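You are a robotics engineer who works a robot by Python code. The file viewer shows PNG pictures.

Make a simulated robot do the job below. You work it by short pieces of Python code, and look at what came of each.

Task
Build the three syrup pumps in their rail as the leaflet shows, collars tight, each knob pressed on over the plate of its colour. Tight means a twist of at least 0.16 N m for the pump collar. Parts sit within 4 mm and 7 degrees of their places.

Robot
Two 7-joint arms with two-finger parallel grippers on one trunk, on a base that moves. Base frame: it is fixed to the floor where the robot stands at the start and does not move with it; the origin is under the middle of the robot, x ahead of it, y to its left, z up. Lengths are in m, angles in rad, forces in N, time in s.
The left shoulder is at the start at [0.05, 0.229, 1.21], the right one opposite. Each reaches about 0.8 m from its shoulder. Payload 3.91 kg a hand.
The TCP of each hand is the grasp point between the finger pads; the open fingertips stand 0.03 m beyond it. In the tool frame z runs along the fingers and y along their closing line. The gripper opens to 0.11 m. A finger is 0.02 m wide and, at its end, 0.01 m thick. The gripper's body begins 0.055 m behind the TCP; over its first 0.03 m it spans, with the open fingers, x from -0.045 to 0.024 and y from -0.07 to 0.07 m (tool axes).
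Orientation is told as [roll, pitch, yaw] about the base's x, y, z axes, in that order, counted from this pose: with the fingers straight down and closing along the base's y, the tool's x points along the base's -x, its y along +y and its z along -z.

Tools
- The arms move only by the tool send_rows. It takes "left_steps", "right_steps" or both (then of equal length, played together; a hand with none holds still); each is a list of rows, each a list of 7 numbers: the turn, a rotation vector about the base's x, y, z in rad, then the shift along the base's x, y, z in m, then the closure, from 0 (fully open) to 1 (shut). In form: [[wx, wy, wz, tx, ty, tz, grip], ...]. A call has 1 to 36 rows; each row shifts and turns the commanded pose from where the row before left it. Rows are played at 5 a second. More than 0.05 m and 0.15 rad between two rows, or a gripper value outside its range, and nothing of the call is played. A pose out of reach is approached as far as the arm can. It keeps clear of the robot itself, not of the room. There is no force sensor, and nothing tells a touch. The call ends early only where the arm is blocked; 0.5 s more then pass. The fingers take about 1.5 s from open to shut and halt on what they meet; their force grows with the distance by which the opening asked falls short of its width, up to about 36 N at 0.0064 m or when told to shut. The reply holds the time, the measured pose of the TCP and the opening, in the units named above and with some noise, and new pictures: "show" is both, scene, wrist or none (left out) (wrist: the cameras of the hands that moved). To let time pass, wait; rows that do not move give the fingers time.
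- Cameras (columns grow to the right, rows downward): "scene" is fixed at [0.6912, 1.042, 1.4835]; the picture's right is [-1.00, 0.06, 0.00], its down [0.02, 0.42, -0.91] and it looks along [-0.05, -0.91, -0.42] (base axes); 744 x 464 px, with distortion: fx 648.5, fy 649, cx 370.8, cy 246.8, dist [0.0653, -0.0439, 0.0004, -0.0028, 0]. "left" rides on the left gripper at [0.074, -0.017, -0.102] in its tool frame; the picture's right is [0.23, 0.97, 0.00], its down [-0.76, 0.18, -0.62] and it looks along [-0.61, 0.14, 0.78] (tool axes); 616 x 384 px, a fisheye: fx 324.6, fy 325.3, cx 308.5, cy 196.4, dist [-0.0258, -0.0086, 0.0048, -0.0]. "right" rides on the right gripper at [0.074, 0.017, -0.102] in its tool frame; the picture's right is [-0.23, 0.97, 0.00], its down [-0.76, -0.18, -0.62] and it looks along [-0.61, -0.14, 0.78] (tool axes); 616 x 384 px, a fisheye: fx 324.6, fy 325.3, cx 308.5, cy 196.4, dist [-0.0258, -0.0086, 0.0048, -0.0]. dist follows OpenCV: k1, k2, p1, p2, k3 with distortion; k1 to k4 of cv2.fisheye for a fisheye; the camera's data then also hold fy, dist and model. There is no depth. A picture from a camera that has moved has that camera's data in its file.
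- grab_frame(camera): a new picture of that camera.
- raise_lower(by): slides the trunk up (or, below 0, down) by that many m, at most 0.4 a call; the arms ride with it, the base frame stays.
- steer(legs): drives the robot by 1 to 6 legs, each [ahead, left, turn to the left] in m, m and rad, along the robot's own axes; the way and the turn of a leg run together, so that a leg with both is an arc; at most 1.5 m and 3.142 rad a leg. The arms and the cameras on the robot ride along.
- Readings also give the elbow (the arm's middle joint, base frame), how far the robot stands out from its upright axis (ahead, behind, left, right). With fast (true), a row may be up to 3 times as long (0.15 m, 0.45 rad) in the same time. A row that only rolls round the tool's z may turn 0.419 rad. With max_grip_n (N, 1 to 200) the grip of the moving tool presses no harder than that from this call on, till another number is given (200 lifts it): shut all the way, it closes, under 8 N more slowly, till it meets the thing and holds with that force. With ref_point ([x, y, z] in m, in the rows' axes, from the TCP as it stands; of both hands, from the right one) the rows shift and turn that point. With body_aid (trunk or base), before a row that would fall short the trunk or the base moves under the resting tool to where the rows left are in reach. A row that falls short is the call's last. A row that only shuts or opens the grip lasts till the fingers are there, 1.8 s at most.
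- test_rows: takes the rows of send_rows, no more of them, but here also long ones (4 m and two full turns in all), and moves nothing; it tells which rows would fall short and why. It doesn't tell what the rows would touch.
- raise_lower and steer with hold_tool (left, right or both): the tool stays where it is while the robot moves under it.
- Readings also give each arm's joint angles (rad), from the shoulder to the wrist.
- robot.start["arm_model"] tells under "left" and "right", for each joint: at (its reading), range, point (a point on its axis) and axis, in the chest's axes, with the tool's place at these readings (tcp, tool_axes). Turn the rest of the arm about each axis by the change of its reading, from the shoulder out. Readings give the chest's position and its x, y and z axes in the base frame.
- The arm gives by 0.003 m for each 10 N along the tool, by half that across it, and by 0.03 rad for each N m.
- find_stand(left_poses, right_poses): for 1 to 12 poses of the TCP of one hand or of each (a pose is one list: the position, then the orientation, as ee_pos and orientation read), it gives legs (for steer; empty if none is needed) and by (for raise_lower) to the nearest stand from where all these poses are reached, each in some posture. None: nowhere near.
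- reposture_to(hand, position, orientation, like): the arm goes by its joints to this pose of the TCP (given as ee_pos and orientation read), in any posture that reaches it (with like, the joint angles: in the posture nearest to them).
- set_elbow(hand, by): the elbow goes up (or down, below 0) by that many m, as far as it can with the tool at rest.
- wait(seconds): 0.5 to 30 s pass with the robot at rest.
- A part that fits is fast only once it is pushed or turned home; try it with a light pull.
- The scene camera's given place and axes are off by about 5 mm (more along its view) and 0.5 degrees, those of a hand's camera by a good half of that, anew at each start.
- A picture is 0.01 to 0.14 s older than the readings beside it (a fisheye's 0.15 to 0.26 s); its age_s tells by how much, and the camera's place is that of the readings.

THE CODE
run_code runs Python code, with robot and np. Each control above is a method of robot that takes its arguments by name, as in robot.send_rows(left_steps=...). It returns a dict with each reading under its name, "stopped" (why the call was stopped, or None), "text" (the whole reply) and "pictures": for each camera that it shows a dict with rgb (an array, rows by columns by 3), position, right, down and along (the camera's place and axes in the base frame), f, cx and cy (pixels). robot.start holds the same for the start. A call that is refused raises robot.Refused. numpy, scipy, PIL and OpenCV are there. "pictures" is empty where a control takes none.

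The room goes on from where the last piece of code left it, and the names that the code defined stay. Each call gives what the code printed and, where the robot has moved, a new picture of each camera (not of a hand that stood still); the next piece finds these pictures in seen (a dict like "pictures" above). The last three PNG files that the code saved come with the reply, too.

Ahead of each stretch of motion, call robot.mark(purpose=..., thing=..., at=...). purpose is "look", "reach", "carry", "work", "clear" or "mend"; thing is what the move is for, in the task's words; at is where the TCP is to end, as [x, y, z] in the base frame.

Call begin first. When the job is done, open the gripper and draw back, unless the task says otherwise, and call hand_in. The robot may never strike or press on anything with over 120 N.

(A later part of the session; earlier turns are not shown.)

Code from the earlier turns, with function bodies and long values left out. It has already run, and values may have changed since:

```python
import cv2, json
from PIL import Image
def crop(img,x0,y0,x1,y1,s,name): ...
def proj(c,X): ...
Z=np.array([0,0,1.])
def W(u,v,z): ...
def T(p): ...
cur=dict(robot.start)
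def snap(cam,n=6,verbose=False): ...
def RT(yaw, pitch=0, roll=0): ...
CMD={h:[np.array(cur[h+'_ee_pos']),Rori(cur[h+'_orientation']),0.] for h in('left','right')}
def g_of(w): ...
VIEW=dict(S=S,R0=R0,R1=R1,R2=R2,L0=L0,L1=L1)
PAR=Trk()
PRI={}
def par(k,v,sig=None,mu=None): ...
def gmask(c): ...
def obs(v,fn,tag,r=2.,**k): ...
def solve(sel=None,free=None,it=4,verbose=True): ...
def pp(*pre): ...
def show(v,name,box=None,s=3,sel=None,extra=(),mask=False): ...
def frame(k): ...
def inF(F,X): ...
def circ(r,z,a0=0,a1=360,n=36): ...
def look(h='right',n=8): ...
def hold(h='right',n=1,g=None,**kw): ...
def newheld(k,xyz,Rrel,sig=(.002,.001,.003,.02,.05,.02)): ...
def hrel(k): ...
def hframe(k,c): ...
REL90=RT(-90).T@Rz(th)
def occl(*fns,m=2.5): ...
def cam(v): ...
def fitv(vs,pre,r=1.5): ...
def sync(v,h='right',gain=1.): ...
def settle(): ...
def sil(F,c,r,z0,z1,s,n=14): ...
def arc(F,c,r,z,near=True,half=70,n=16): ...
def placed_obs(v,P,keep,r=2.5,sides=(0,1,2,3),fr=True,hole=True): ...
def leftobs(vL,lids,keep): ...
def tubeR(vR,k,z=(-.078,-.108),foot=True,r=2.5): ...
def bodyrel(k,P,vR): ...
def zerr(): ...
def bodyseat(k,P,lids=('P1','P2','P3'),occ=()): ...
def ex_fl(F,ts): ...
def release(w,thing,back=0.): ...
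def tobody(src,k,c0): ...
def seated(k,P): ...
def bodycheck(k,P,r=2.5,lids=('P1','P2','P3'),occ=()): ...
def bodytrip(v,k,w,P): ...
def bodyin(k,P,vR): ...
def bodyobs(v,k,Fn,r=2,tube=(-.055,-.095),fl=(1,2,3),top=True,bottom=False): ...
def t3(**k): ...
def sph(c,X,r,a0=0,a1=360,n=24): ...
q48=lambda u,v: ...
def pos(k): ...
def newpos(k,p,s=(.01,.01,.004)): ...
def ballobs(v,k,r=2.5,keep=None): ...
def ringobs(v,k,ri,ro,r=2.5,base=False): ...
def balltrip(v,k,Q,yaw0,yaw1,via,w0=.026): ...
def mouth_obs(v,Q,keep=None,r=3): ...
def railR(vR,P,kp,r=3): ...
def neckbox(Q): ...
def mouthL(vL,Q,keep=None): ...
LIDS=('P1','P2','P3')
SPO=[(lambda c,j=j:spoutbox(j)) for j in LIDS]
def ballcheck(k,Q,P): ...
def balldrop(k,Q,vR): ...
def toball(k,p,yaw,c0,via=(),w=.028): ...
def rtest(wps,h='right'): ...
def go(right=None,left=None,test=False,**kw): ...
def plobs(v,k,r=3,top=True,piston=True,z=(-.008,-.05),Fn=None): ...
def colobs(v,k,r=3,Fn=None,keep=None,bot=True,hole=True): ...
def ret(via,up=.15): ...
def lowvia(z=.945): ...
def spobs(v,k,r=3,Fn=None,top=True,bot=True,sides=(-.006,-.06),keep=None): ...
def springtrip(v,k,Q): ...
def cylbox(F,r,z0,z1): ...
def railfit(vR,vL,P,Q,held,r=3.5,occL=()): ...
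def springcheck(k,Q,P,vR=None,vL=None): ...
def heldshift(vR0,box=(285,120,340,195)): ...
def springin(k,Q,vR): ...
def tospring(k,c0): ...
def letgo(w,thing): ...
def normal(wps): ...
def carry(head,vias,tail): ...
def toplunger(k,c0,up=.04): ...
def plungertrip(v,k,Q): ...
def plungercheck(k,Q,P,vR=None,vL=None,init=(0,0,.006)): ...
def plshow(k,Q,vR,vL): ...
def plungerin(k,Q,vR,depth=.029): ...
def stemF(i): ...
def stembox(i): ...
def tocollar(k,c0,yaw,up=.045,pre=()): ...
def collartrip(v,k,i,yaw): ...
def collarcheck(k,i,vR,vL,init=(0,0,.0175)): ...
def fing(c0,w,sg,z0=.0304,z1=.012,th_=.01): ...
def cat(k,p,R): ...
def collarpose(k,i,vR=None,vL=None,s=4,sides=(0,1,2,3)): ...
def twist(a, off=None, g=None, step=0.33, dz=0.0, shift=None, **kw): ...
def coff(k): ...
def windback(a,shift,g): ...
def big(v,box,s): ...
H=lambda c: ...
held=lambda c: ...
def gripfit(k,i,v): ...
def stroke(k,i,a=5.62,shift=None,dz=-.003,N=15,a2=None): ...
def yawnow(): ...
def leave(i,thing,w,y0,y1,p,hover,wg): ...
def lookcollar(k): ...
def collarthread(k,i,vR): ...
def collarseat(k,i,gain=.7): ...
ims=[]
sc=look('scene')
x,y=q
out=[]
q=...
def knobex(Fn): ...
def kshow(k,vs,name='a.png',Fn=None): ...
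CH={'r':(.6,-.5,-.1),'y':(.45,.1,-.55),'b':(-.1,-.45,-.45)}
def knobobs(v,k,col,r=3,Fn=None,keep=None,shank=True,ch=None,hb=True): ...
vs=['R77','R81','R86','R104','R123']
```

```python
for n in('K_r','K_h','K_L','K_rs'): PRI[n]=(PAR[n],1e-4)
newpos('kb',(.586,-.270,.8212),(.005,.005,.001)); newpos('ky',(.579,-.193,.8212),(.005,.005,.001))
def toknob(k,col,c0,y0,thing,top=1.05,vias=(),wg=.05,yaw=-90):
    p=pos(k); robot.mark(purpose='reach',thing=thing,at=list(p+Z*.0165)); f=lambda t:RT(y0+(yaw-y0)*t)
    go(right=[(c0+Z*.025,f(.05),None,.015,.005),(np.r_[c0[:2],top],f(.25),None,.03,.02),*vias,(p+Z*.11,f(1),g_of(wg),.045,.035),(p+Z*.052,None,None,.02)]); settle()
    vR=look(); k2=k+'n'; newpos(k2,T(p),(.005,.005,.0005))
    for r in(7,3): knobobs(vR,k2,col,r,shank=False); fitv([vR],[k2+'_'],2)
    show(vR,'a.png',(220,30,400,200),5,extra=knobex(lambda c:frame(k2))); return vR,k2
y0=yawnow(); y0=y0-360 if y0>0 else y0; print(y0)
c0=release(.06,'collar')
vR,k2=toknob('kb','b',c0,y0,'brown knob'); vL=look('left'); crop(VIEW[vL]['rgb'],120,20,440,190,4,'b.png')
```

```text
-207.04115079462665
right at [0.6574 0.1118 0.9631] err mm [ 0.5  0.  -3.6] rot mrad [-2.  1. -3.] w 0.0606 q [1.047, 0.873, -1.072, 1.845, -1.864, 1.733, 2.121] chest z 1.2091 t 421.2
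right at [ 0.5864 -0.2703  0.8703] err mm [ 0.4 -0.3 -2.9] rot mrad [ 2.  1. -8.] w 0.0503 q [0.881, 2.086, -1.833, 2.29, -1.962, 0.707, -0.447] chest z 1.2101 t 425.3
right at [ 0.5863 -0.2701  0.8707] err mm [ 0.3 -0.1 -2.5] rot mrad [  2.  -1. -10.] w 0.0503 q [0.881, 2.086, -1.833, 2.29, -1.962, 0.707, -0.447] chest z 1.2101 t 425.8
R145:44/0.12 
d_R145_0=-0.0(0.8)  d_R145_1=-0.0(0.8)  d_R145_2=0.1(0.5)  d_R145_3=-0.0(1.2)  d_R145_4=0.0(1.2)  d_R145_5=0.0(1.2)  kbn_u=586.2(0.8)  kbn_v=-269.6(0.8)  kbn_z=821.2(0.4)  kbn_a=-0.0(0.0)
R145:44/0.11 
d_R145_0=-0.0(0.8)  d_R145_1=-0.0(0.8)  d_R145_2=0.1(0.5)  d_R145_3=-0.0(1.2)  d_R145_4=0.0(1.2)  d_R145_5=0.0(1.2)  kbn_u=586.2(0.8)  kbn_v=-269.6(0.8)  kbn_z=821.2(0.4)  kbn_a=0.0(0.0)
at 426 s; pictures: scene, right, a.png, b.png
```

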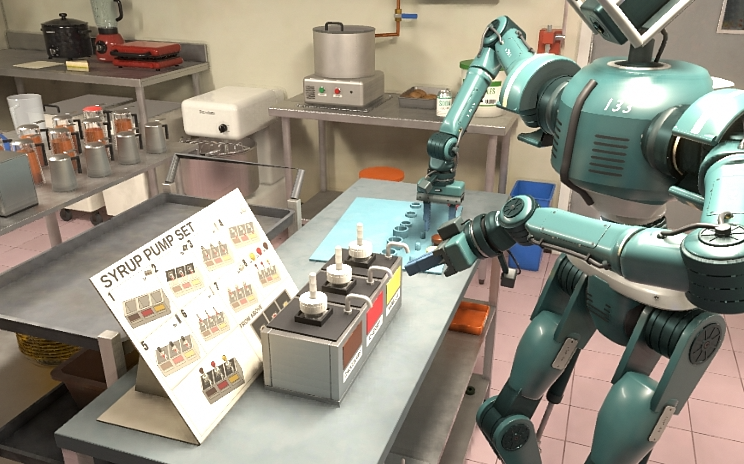

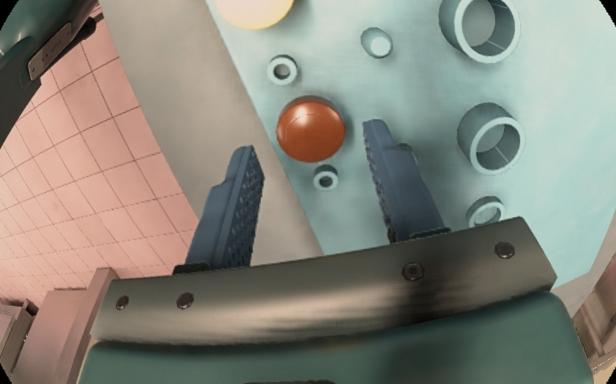

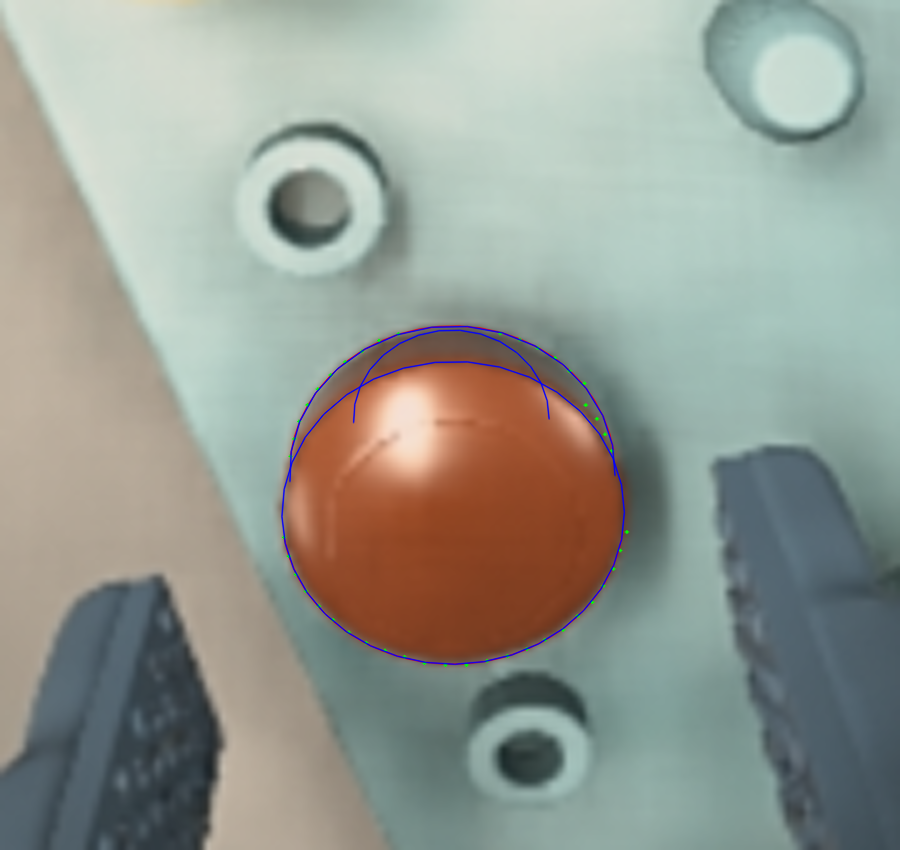

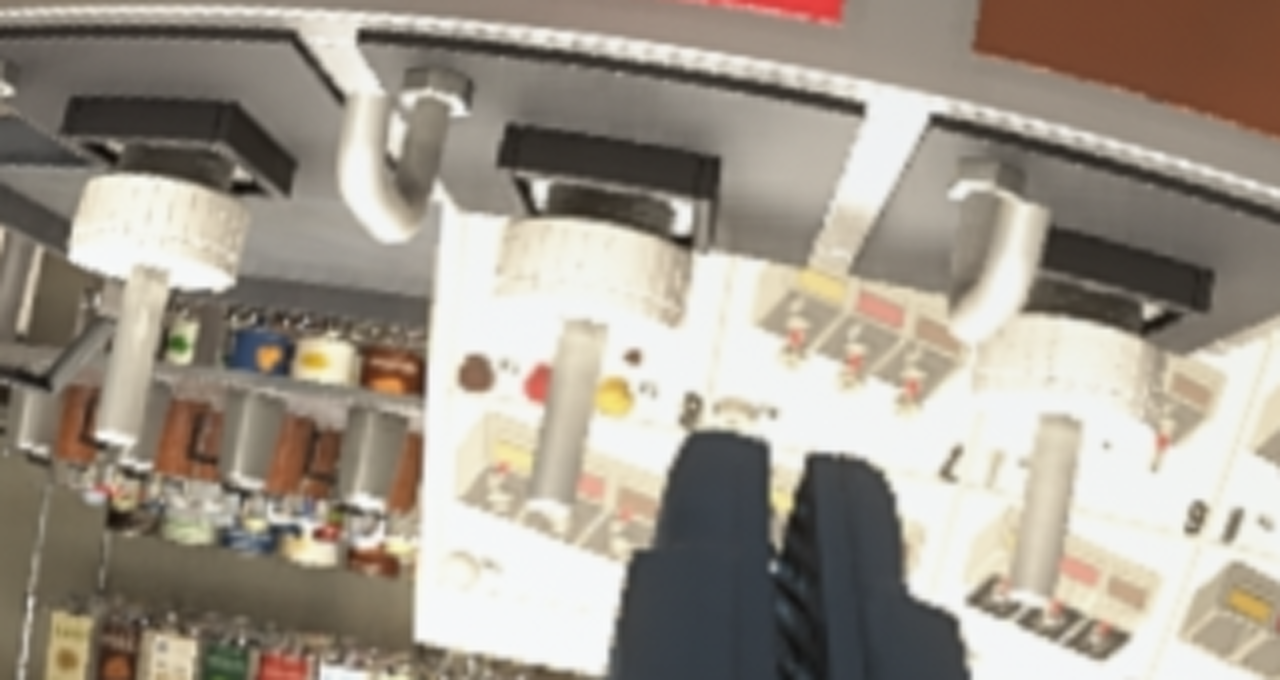

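```python
def knobtrip(v,k,i,thing,yaw=-90):
    sync(v,gain=.8); p=pos(k)
    go(right=[(p+Z*.04,RT(yaw),None,.01,.003),(p+Z*.0165,None,g_of(.046),.007)])
    hold(g=1.,max_grip_n=200); assert .031<cur['right_width']<.038
    top=stemF(i)[0]; tgt=top+Z*(.0165+PAR['K_L']+.011); c0=CMD['right'][0].copy()
    robot.mark(purpose='carry',thing=thing,at=list(top+Z*.03))
    far=T(c0)[1]<-.4
    vias=[[(c0+W(0,.02,h),None,None,.035,.03),(W(u,-.12,z),None,None,.045,.05),(W(.657,.02,1.068),RT(-90),None,.045,.04)] for h,u,z in((.08,.66,1.0),(.08,.70,.97),(.08,.76,.97),(.08,.62,.96))]
    if not far: vias=[[(c0+W(0,.02,.085),None,None,.035,.035),(W(.652,.01,1.068),RT(-90),None,.045,.05)]]+vias
    carry([(c0+Z*.02,None,None,.01)],vias,[(tgt+Z*.014,None,None,.045,.010),(tgt+Z*.005,None,None,.012),(tgt,None,None,.005)])
knobtrip(vR,k2,3,'brown knob')
vR=look(); vL=look('left'); crop(VIEW[vL]['rgb'],320,70,440,230,6,'b.png'); crop(VIEW[vR]['rgb'],230,40,390,220,5,'a.png')
```

```text
right at [ 0.5873 -0.2697  0.837 ] err mm [ 1.1 -0.1 -0.7] rot mrad [3. 0. 0.] w 0.0462 q [0.885, 1.981, -1.918, 2.218, -2.068, 0.646, -0.356] chest z 1.2101 t 427.2
right at [ 0.5875 -0.27    0.837 ] err mm [ 1.3 -0.5 -0.7] rot mrad [3. 0. 0.] w 0.0343 q [0.883, 1.981, -1.918, 2.218, -2.066, 0.644, -0.358] chest z 1.2101 t 428.0
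path 0
right at [0.6527 0.3445 1.0502] err mm [-0.5 -0.9 -0.7] rot mrad [ 1. -1.  2.] w 0.0343 q [1.545, 0.103, -1.365, 0.791, -1.733, 1.696, -0.12] chest z 1.2099 t 432.7
right at [0.653  0.3443 1.05  ] err mm [-0.2 -1.1 -0.9] rot mrad [1. 0. 2.] w 0.0343 q [1.545, 0.105, -1.365, 0.791, -1.733, 1.696, -0.12] chest z 1.2099 t 433.2
at 433 s; pictures: scene, right, b.png, a.png
```

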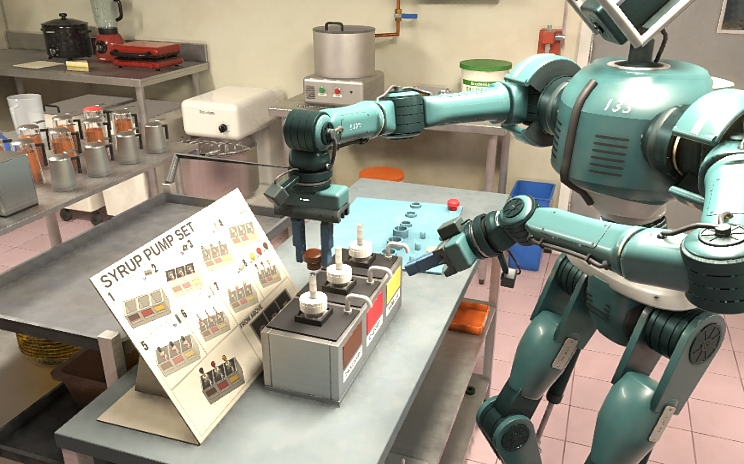

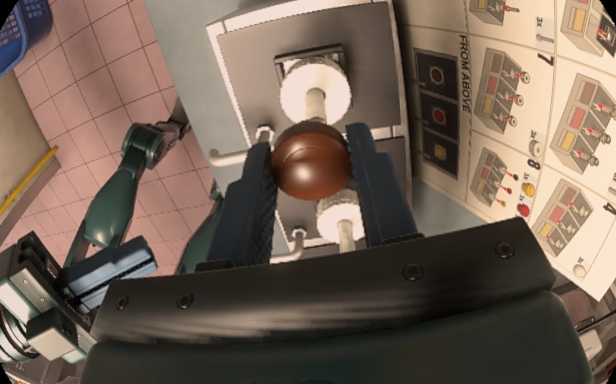

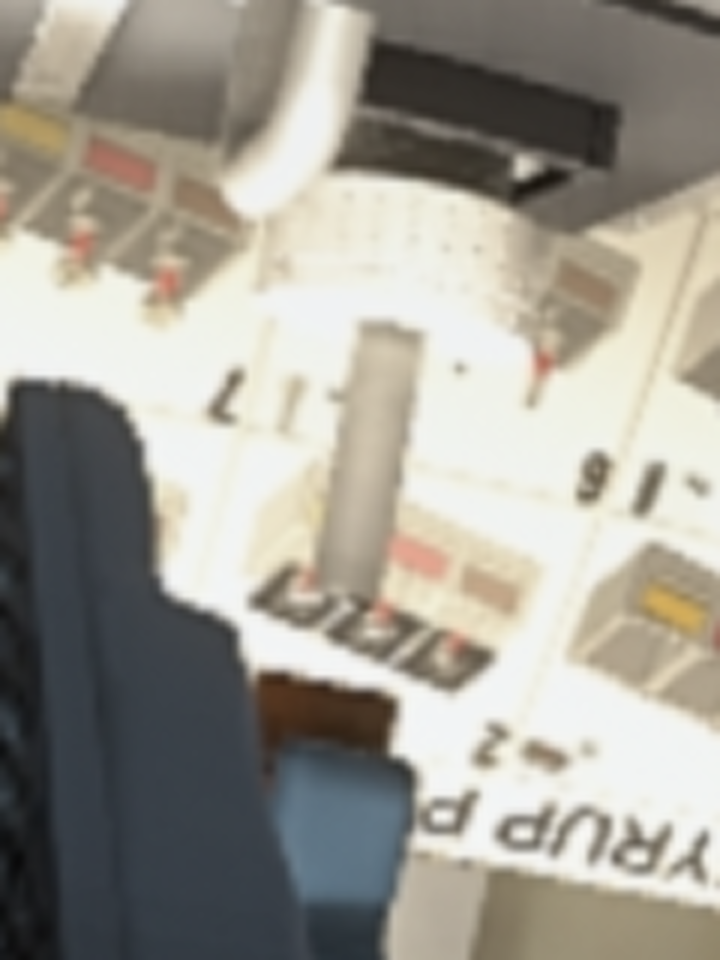

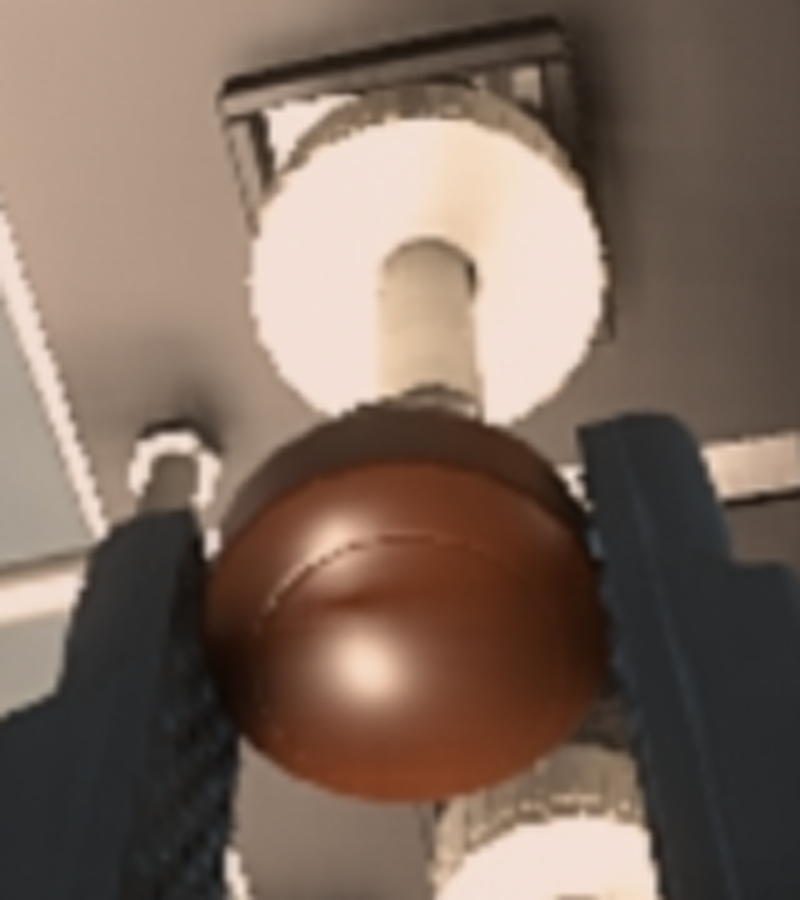

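```python
def colF(i): F=frame(f'Q{i}'); return F[0]+Z*PAR[f'Ct{i}'],F[1]
def knobcheck(k,i,col,vR,vL,init=(0,0,.0165),du=0):
    Q=f'Q{i}';P=f'P{i}'; par(f'Ct{i}',.005,.001)
    newheld(k,init,REL90,(.002,.0007,.002,.008,.02,1e-6))
    H=lambda c:hframe(k,cam(vR)); held=lambda c:np.concatenate([cylbox(H(c),.0185,.003,-.011),cylbox(H(c),.012,0,-.0265)])
    cb=[(lambda c,j=j:cylbox(frame(f'Q{j}'),.0245,.006,-.016)) for j in(1,2,3)]
    kp=occl(*cb,held,lambda c:stembox(1),lambda c:stembox(2),lambda c:stembox(3),*SPO)
    railR(vR,P,kp,3.5); leftobs(vL,LIDS,occl(*SPO,*cb))
    for n in 'uv': PRI[f'{P}_{n}']=(PAR[f'{P}_{n}'],.001); PRI[f'{Q}_{n}']=(PAR[f'{Q}_{n}'],.003); PRI[f'St{i}_{n}']=(PAR[f'St{i}_{n}'],.003)
    PRI[P+'_a']=(PAR[P+'_a'],.01); PRI[f'St{i}_z']=(PAR[f'St{i}_z'],.0005); PAR[Q+'_u']+=du; PAR[f'St{i}_u']+=du
    pre=[k+'_',P+'_u',P+'_v',P+'_a',Q+'_u',Q+'_v',f'St{i}_',f'Ct{i}']
    for r in(4,2):
        obs(vR,lambda c:inF(colF(i),circ(PAR['C_r'],0,0,355,48)),Q+'_ct',r,pol=1,minc=4,keep=occl(held,lambda c:stembox(i)))
        for sg in(1,-1):
            obs(vL,lambda c,sg=sg:sil(stemF(i),c,PAR['PL_rs'],-.008,-.040,sg,14),f'St{i}_s{sg}',r,minc=4,usemask=False)
            obs(vR,lambda c,sg=sg:sil(stemF(i),c,PAR['PL_rs'],-.006,-.036,sg,14),f'St{i}_s{sg}',r,minc=3,keep=occl(held,m=1.5))
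            if sg in SIDES[i]: obs(vL,lambda c,sg=sg:sil(H(c),c,PAR['K_rs'],-.0195,-.0245,sg,6),f'{k}_s{sg}',r,minc=4,usemask=False)
        obs(vL,lambda c:arc(H(c),c,PAR['K_rs'],-PAR['K_L'],False,40,8),k+'_b',r,minc=4,usemask=False)
        obs(vR,lambda c:arc(H(c),c,PAR['K_r'],0,False,45,16),k+'_top',r,minc=4,chan={'b':(.5,-.2,-.3),'r':CH['r'],'y':CH['y']}[col],usemask=False)
        obs(vR,lambda c:arc(H(c),c,PAR['K_r'],-PAR['K_h'],True,60,20),k+'_hb',r,minc=4,chan={'b':(-.3,-.3,-.3),'r':(0,-.5,-.5),'y':(0,0,-1)}[col],keep=occl(lambda c:cylbox(H(c),.0118,-.011,-.026),m=1))
        fitv([vR,vL],pre,1.5) if r==2 else solve(lambda o:o['v'] in(vR,vL),lambda x:x.startswith(tuple(pre+['d_'+vR+'_','d_'+vL+'_'])),verbose=False)
    F=H(None); print('knob bottom rel stem top',T(inF(F,[0,0,-PAR['K_L']])-stemF(i)[0])*1e3,'axis',T(F[1][:,2]),'stem axis',T(stemF(i)[1][:,2]))
    ex=knobex(H)+[lambda c,sg=sg:sil(H(c),c,PAR['K_rs'],-.01,-.026,sg) for sg in(1,-1)]+[lambda c:inF(stemF(i),circ(.006,-.002)),lambda c:inF(colF(i),circ(.023,0)),lambda c:inF(colF(i),circ(.023,-.019))]
    x,y=proj(cam(vL),stemF(i)[0]).astype(int).ravel(); show(vR,'a.png',(230,40,390,220),5,extra=ex); show(vL,'b.png',(x-55,y-85,x+55,y+55),7,extra=ex)
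c=cam(vL); F=stemF(3); print([proj(c,sil(F,c,.006,0,-.01,sg,2))[0] for sg in(1,-1)])
SIDES={3:(1,) if proj(c,sil(F,c,.006,0,-.01,1,2))[0][0]>proj(c,sil(F,c,.006,0,-.01,-1,2))[0][0] else (-1,),2:(1,-1),1:(1,-1)}
knobcheck('kA',3,'b',vR,vL,du=.0015)
```

```text
[array([371.5941, 170.9369]), array([383.9739, 173.3773])]
L148:276/0.21 R147:183/0.17 
P3_u=656.4(0.1)  P3_v=344.8(0.1)  P3_a=-24.6(2.2)  Q3_u=656.2(0.2)  Q3_v=345.0(0.3)  St3_u=655.7(0.2)  St3_v=344.6(0.2)  St3_z=997.7(0.5)  St3_fu=-0.3(0.3)  St3_fv=-0.3(0.4)  d_R147_0=-0.5(0.2)  d_R147_1=0.1(0.2)  d_R147_2=0.9(0.2)  d_R147_3=-0.6(1.1)  d_R147_4=0.3(1.2)  d_R147_5=0.3(1.0)  d_L148_0=-0.9(0.2)  d_L148_1=0.1(0.2)  d_L148_2=0.1(0.2)  d_L148_3=-0.0(0.7)  d_L148_4=-0.8(1.0)  d_L148_5=0.8(0.9)  Ct3=5.8(0.7)  kA_x=0.6(0.1)  kA_y=-0.1(0.1)  kA_z=16.3(0.2)  kA_a=8.4(7.4)  kA_b=-11.6(9.2)  kA_c=0.0(0.0)
knob bottom rel stem top [-3.5184 -0.4626 11.2448] axis [0.0088 0.0119 0.9999] stem axis [-0.0021 -0.0005  1.    ]
at 433 s; pictures: a.png, b.png
```

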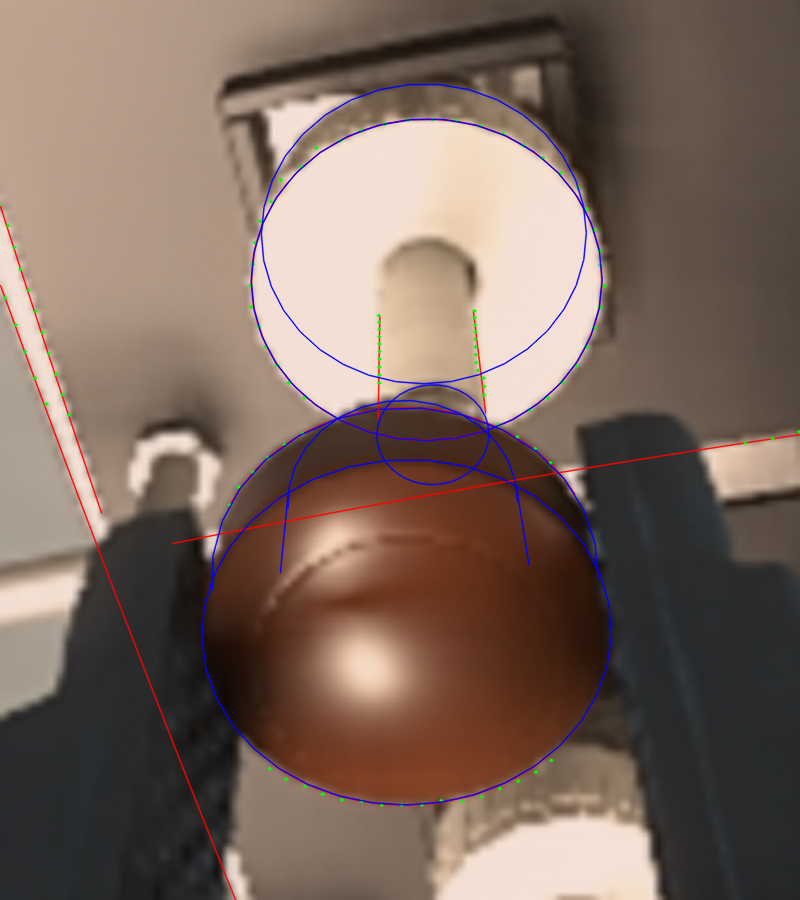

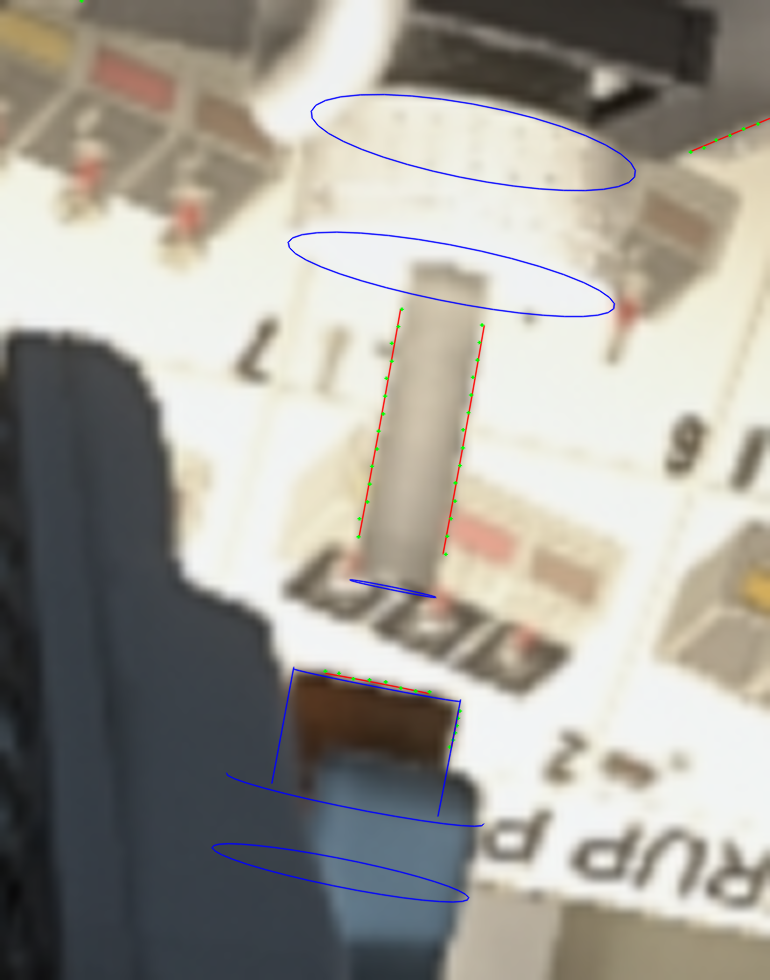

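```python
def kat(k,p,R): t,Qr=hrel(k); return p-R@(t+Qr@[0,0,-PAR['K_L']])
def knobon(k,i,vR,thing):
    sync(vR,gain=.9); R=RT(-90); top=stemF(i)[0]
    robot.mark(purpose='carry',thing=thing,at=list(kat(k,top-Z*.009,R)))
    go(right=[(kat(k,top+Z*.005,R),R,None,.003),(kat(k,top-Z*.009,R),None,None,.003)]); settle()
    v=look(); vl=look('left'); x,y=proj(cam(vl),top).astype(int).ravel()
    crop(VIEW[v]['rgb'],230,40,390,220,5,'a.png'); crop(VIEW[vl]['rgb'],x-55,y-85,x+55,y+55,7,'b.png'); print(heldshift(vR,(280,125,345,205))); return v,vl
v,vl=knobon('kA',3,vR,'brown knob')
```

```text
right at [0.6566 0.3465 1.0301] err mm [ 0.6  2.2 -0.6] rot mrad [1. 0. 2.] w 0.0343 q [1.517, 0.094, -1.377, 0.759, -1.745, 1.66, -0.143] chest z 1.2099 t 435.2
right at [0.6562 0.3465 1.0302] err mm [ 0.2  2.2 -0.5] rot mrad [1. 0. 2.] w 0.0343 q [1.517, 0.094, -1.377, 0.759, -1.745, 1.662, -0.141] chest z 1.2099 t 435.7
((0, 0), 0.84)
at 436 s; pictures: scene, right, a.png, b.png
```

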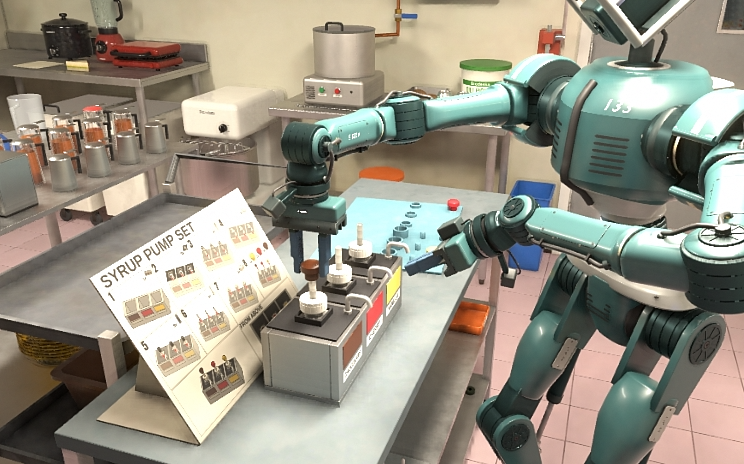

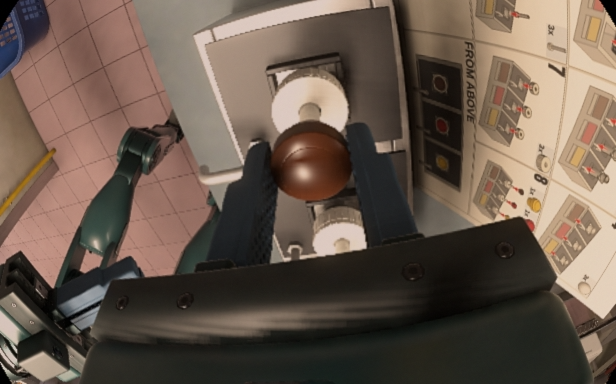

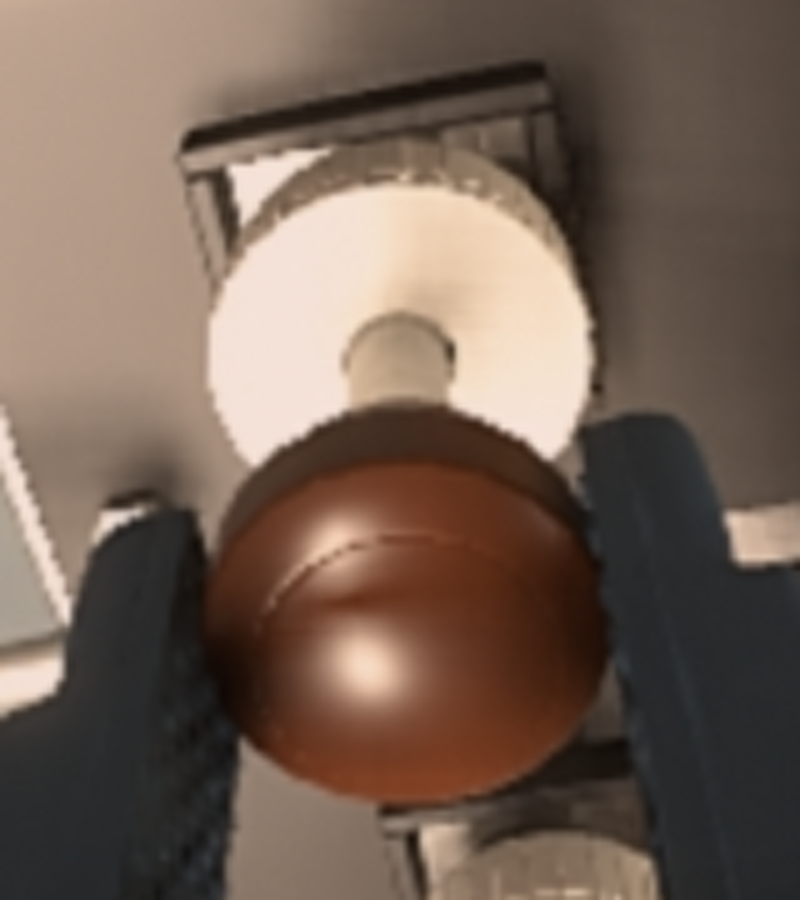

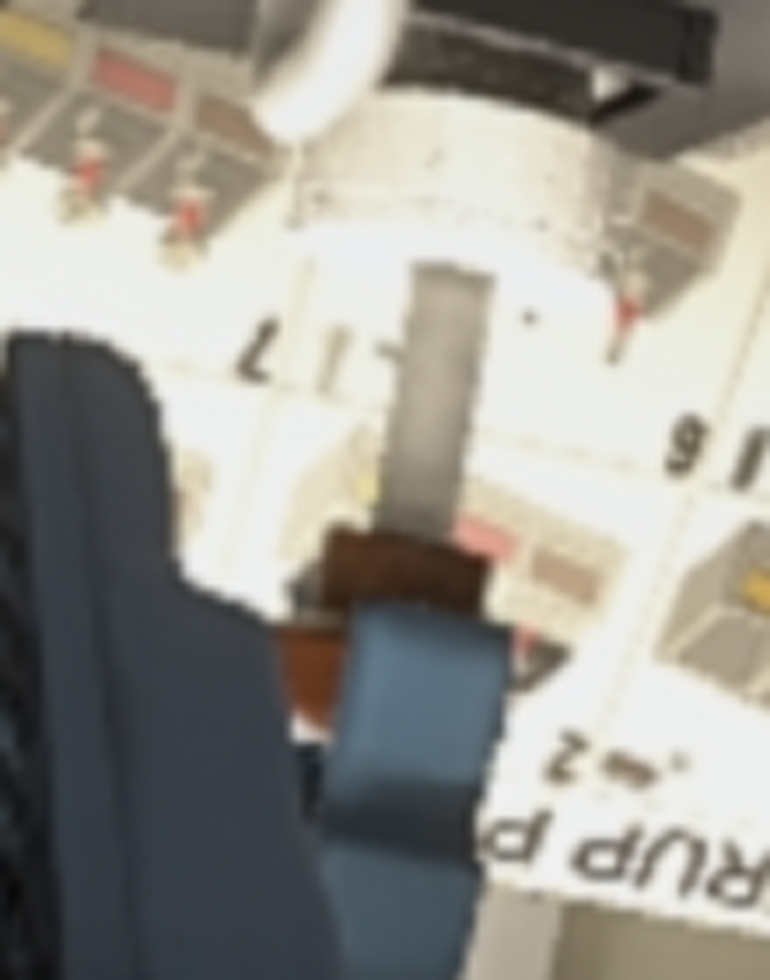

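```python
k='kA';i=3;R=RT(-90); top=stemF(i)[0]-W(0,.0006,0)
robot.mark(purpose='work',thing='brown knob',at=list(kat(k,top-Z*.04,R)))
ims=[]
for d in(.020,.027,.033,.039,.045):
    go(right=[(kat(k,top-Z*d,R),None,None,.004)]); e=zerr(); print(d,'zerr',round(e*1e3,1),heldshift(vR,(280,125,345,205)))
    c=snap('left',4); ims.append(cv2.resize(c['rgb'][90:200,345:425],None,fx=5,fy=5,interpolation=cv2.INTER_CUBIC))
    if e>.004: break
Image.fromarray(np.hstack(ims)).save('b.png')
```

```text
right at [0.6557 0.3457 1.0268] err mm [-0.3  1.9  7.1] rot mrad [ 1. -4.  2.] w 0.0343 q [1.508, 0.099, -1.381, 0.77, -1.749, 1.653, -0.138] chest z 1.2091 t 436.7
0.02 zerr 7.1 ((0, 0), 0.81)
at 437 s; pictures: scene, right, b.png
```

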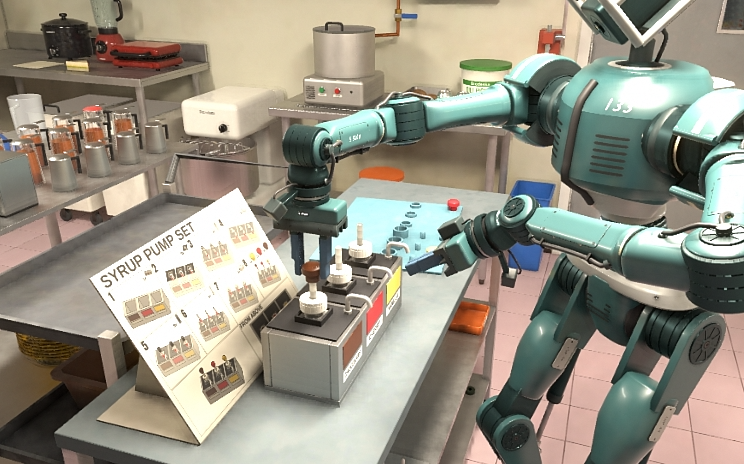

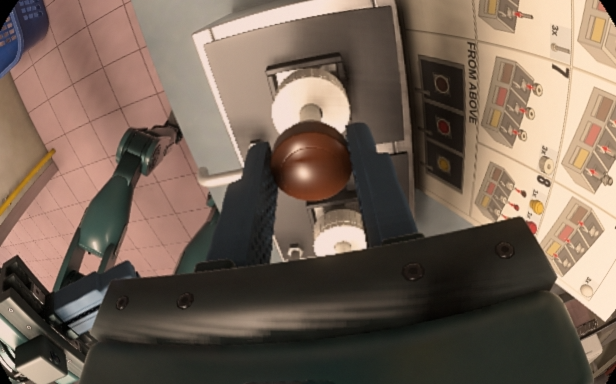

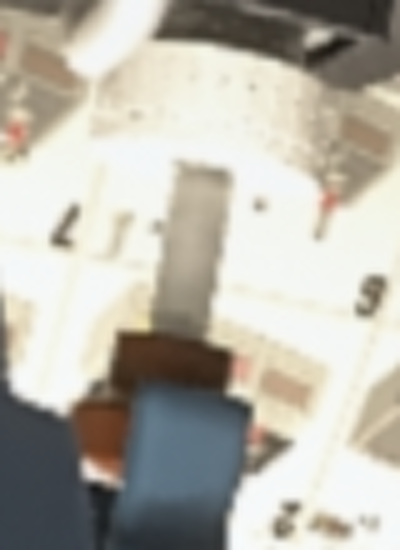

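```python
def knobheight(i,col,vl=None,guess=.012):
    vl=vl or look('left'); cb=[(lambda c,j=j:cylbox(frame(f'Q{j}'),.0245,.006,-.016)) for j in(1,2,3)]
    leftobs(vl,LIDS,occl(*SPO,*cb)); par(f'Kd{i}',guess,.01)
    def Fn(): F=stemF(i); return F[0]-F[1][:,2]*PAR[f'Kd{i}'],F[1]
    for r in(5,2):
        obs(vl,lambda c:arc(Fn(),c,PAR['K_rs'],0,True,75,20),f'Kd{i}',r,minc=4,usemask=False,chan={'b':(-.3,-.3,-.3),'r':(0,-.5,-.5),'y':(0,0,-1)}[col] if 0 else None)
        solve(lambda o:o['v']==vl,lambda x:x.startswith((f'Kd{i}','d_'+vl+'_')),verbose=False)
    print('knob depth on stem',round(PAR[f'Kd{i}']*1e3,2)); x,y=proj(cam(vl),stemF(i)[0]).astype(int).ravel()
    return show(vl,None,(x-40,y-65,x+40,y+35),6)
im0=knobheight(3,'b')
go(right=[(kat(k,top-Z*.026,R),None,None,.003)]); print(zerr(),heldshift(vR,(280,125,345,205)))
im1=knobheight(3,'b'); Image.fromarray(np.hstack([im0,im1])).save('b.png')
```

```text
knob depth on stem 13.23
right at [0.6559 0.3456 1.0267] err mm [-0.1  1.9 13. ] rot mrad [ 1. -4.  2.] w 0.0343 q [1.508, 0.096, -1.381, 0.761, -1.749, 1.649, -0.143] chest z 1.2101 t 437.5
0.012957397249365066 ((0, 0), 0.81)
knob depth on stem 13.17
at 438 s; pictures: scene, b.png
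```

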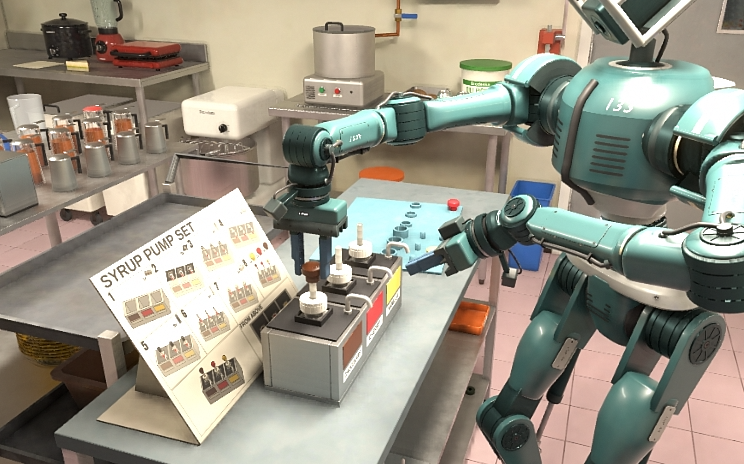

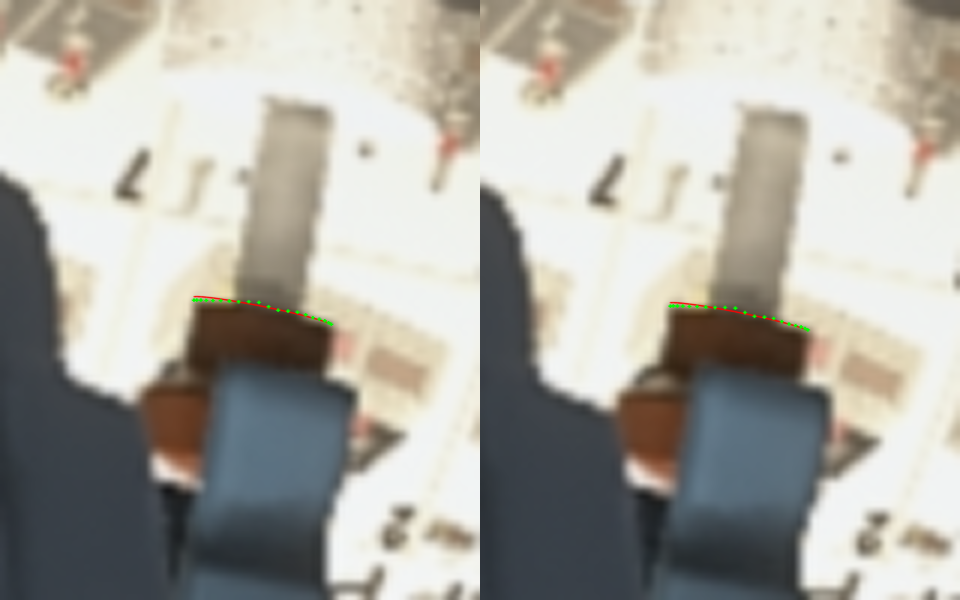

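```python
def lcrop(i): 
    c=snap('left',6); x,y=proj(cam(vL),stemF(i)[0]).astype(int).ravel(); return cv2.resize(np.ascontiguousarray(c['rgb'][y-90:y+35,x-35:x+50]),None,fx=6,fy=6,interpolation=cv2.INTER_CUBIC)
a=lcrop(3); r0=snap('right',6)['rgb']
robot.mark(purpose='work',thing='brown knob',at=list(kat(k,top-Z*.008,R)))
go(right=[(kat(k,top-Z*.008,R),None,None,.005)]); settle()
Image.fromarray(np.hstack([a,lcrop(3)])).save('b.png'); r1=snap('right',6)['rgb']
Image.fromarray(np.hstack([cv2.resize(np.ascontiguousarray(r[50:140,265:355]),None,fx=7,fy=7,interpolation=cv2.INTER_CUBIC) for r in(r0,r1)])).save('a.png')
```

```text
right at [0.6572 0.3471 1.0314] err mm [ 1.2  3.4 -0.3] rot mrad [-2. -0.  1.] w 0.0343 q [1.518, 0.096, -1.379, 0.763, -1.742, 1.662, -0.141] chest z 1.2104 t 438.9
right at [0.6571 0.3471 1.0316] err mm [ 1.1  3.4 -0.1] rot mrad [-2. -0.  1.] w 0.0343 q [1.518, 0.096, -1.379, 0.761, -1.742, 1.662, -0.141] chest z 1.2105 t 439.4
at 439 s; pictures: scene, right, b.png, a.png
```

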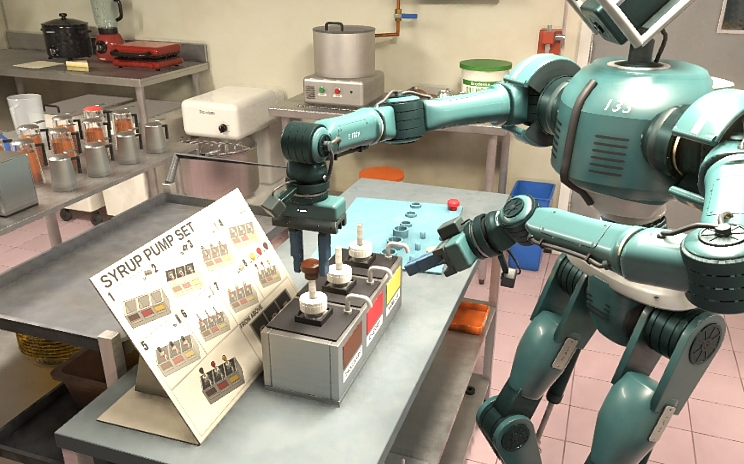

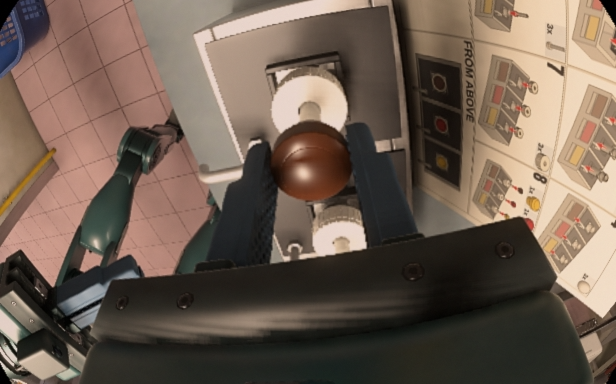

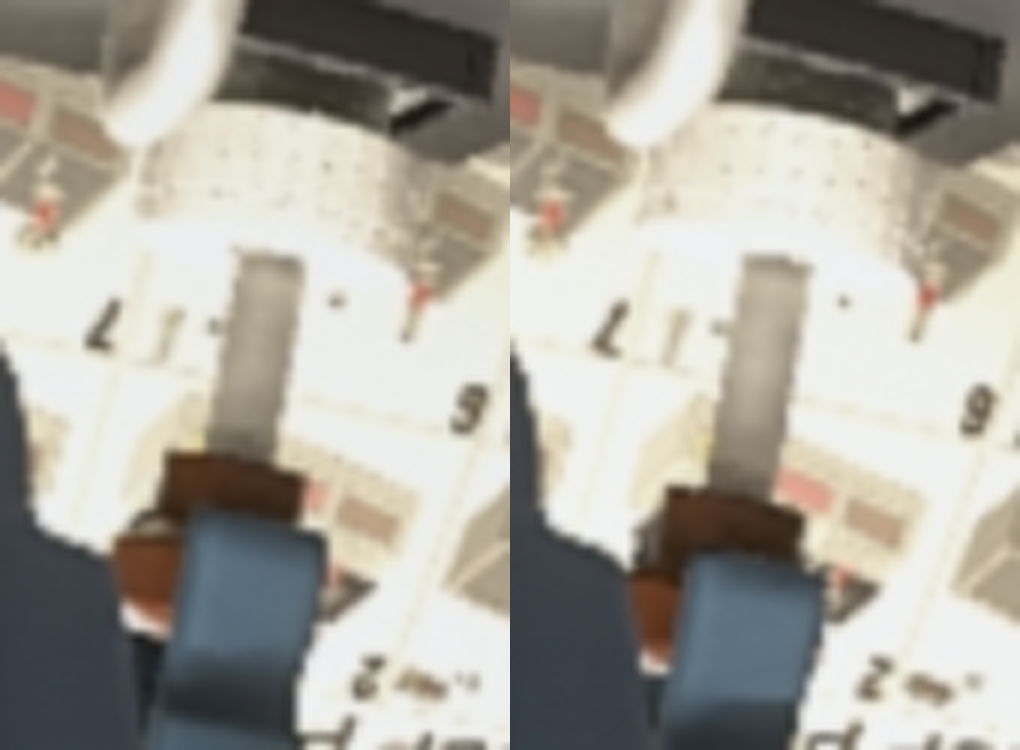

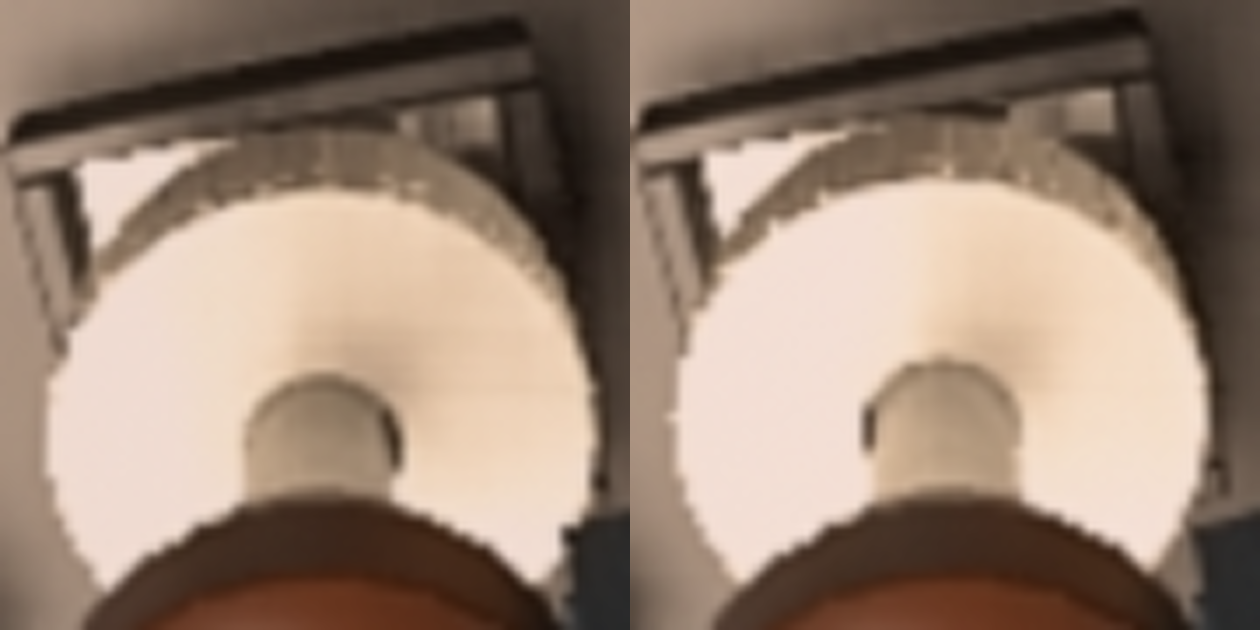

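```python
top=stemF(i)[0]-W(0.0005,.002,0)
go(right=[(kat(k,top+Z*.003,R),None,None,.004)]); settle()
Image.fromarray(np.hstack([a,lcrop(3)])).save('b.png'); r1=snap('right',6)['rgb']
Image.fromarray(np.hstack([cv2.resize(np.ascontiguousarray(r[40:140,265:355]),None,fx=7,fy=7,interpolation=cv2.INTER_CUBIC) for r in(r0,r1)])).save('a.png')
```

```text
right at [0.6556 0.3449 1.0418] err mm [ 0.1  2.6 -0.9] rot mrad [-1. -2.  1.] w 0.0343 q [1.532, 0.106, -1.374, 0.784, -1.737, 1.679, -0.131] chest z 1.2104 t 440.5
right at [0.6557 0.3449 1.042 ] err mm [ 0.2  2.6 -0.7] rot mrad [-1. -0.  1.] w 0.0343 q [1.534, 0.106, -1.374, 0.782, -1.735, 1.679, -0.133] chest z 1.2105 t 441.0
at 441 s; pictures: scene, right, b.png, a.png
```

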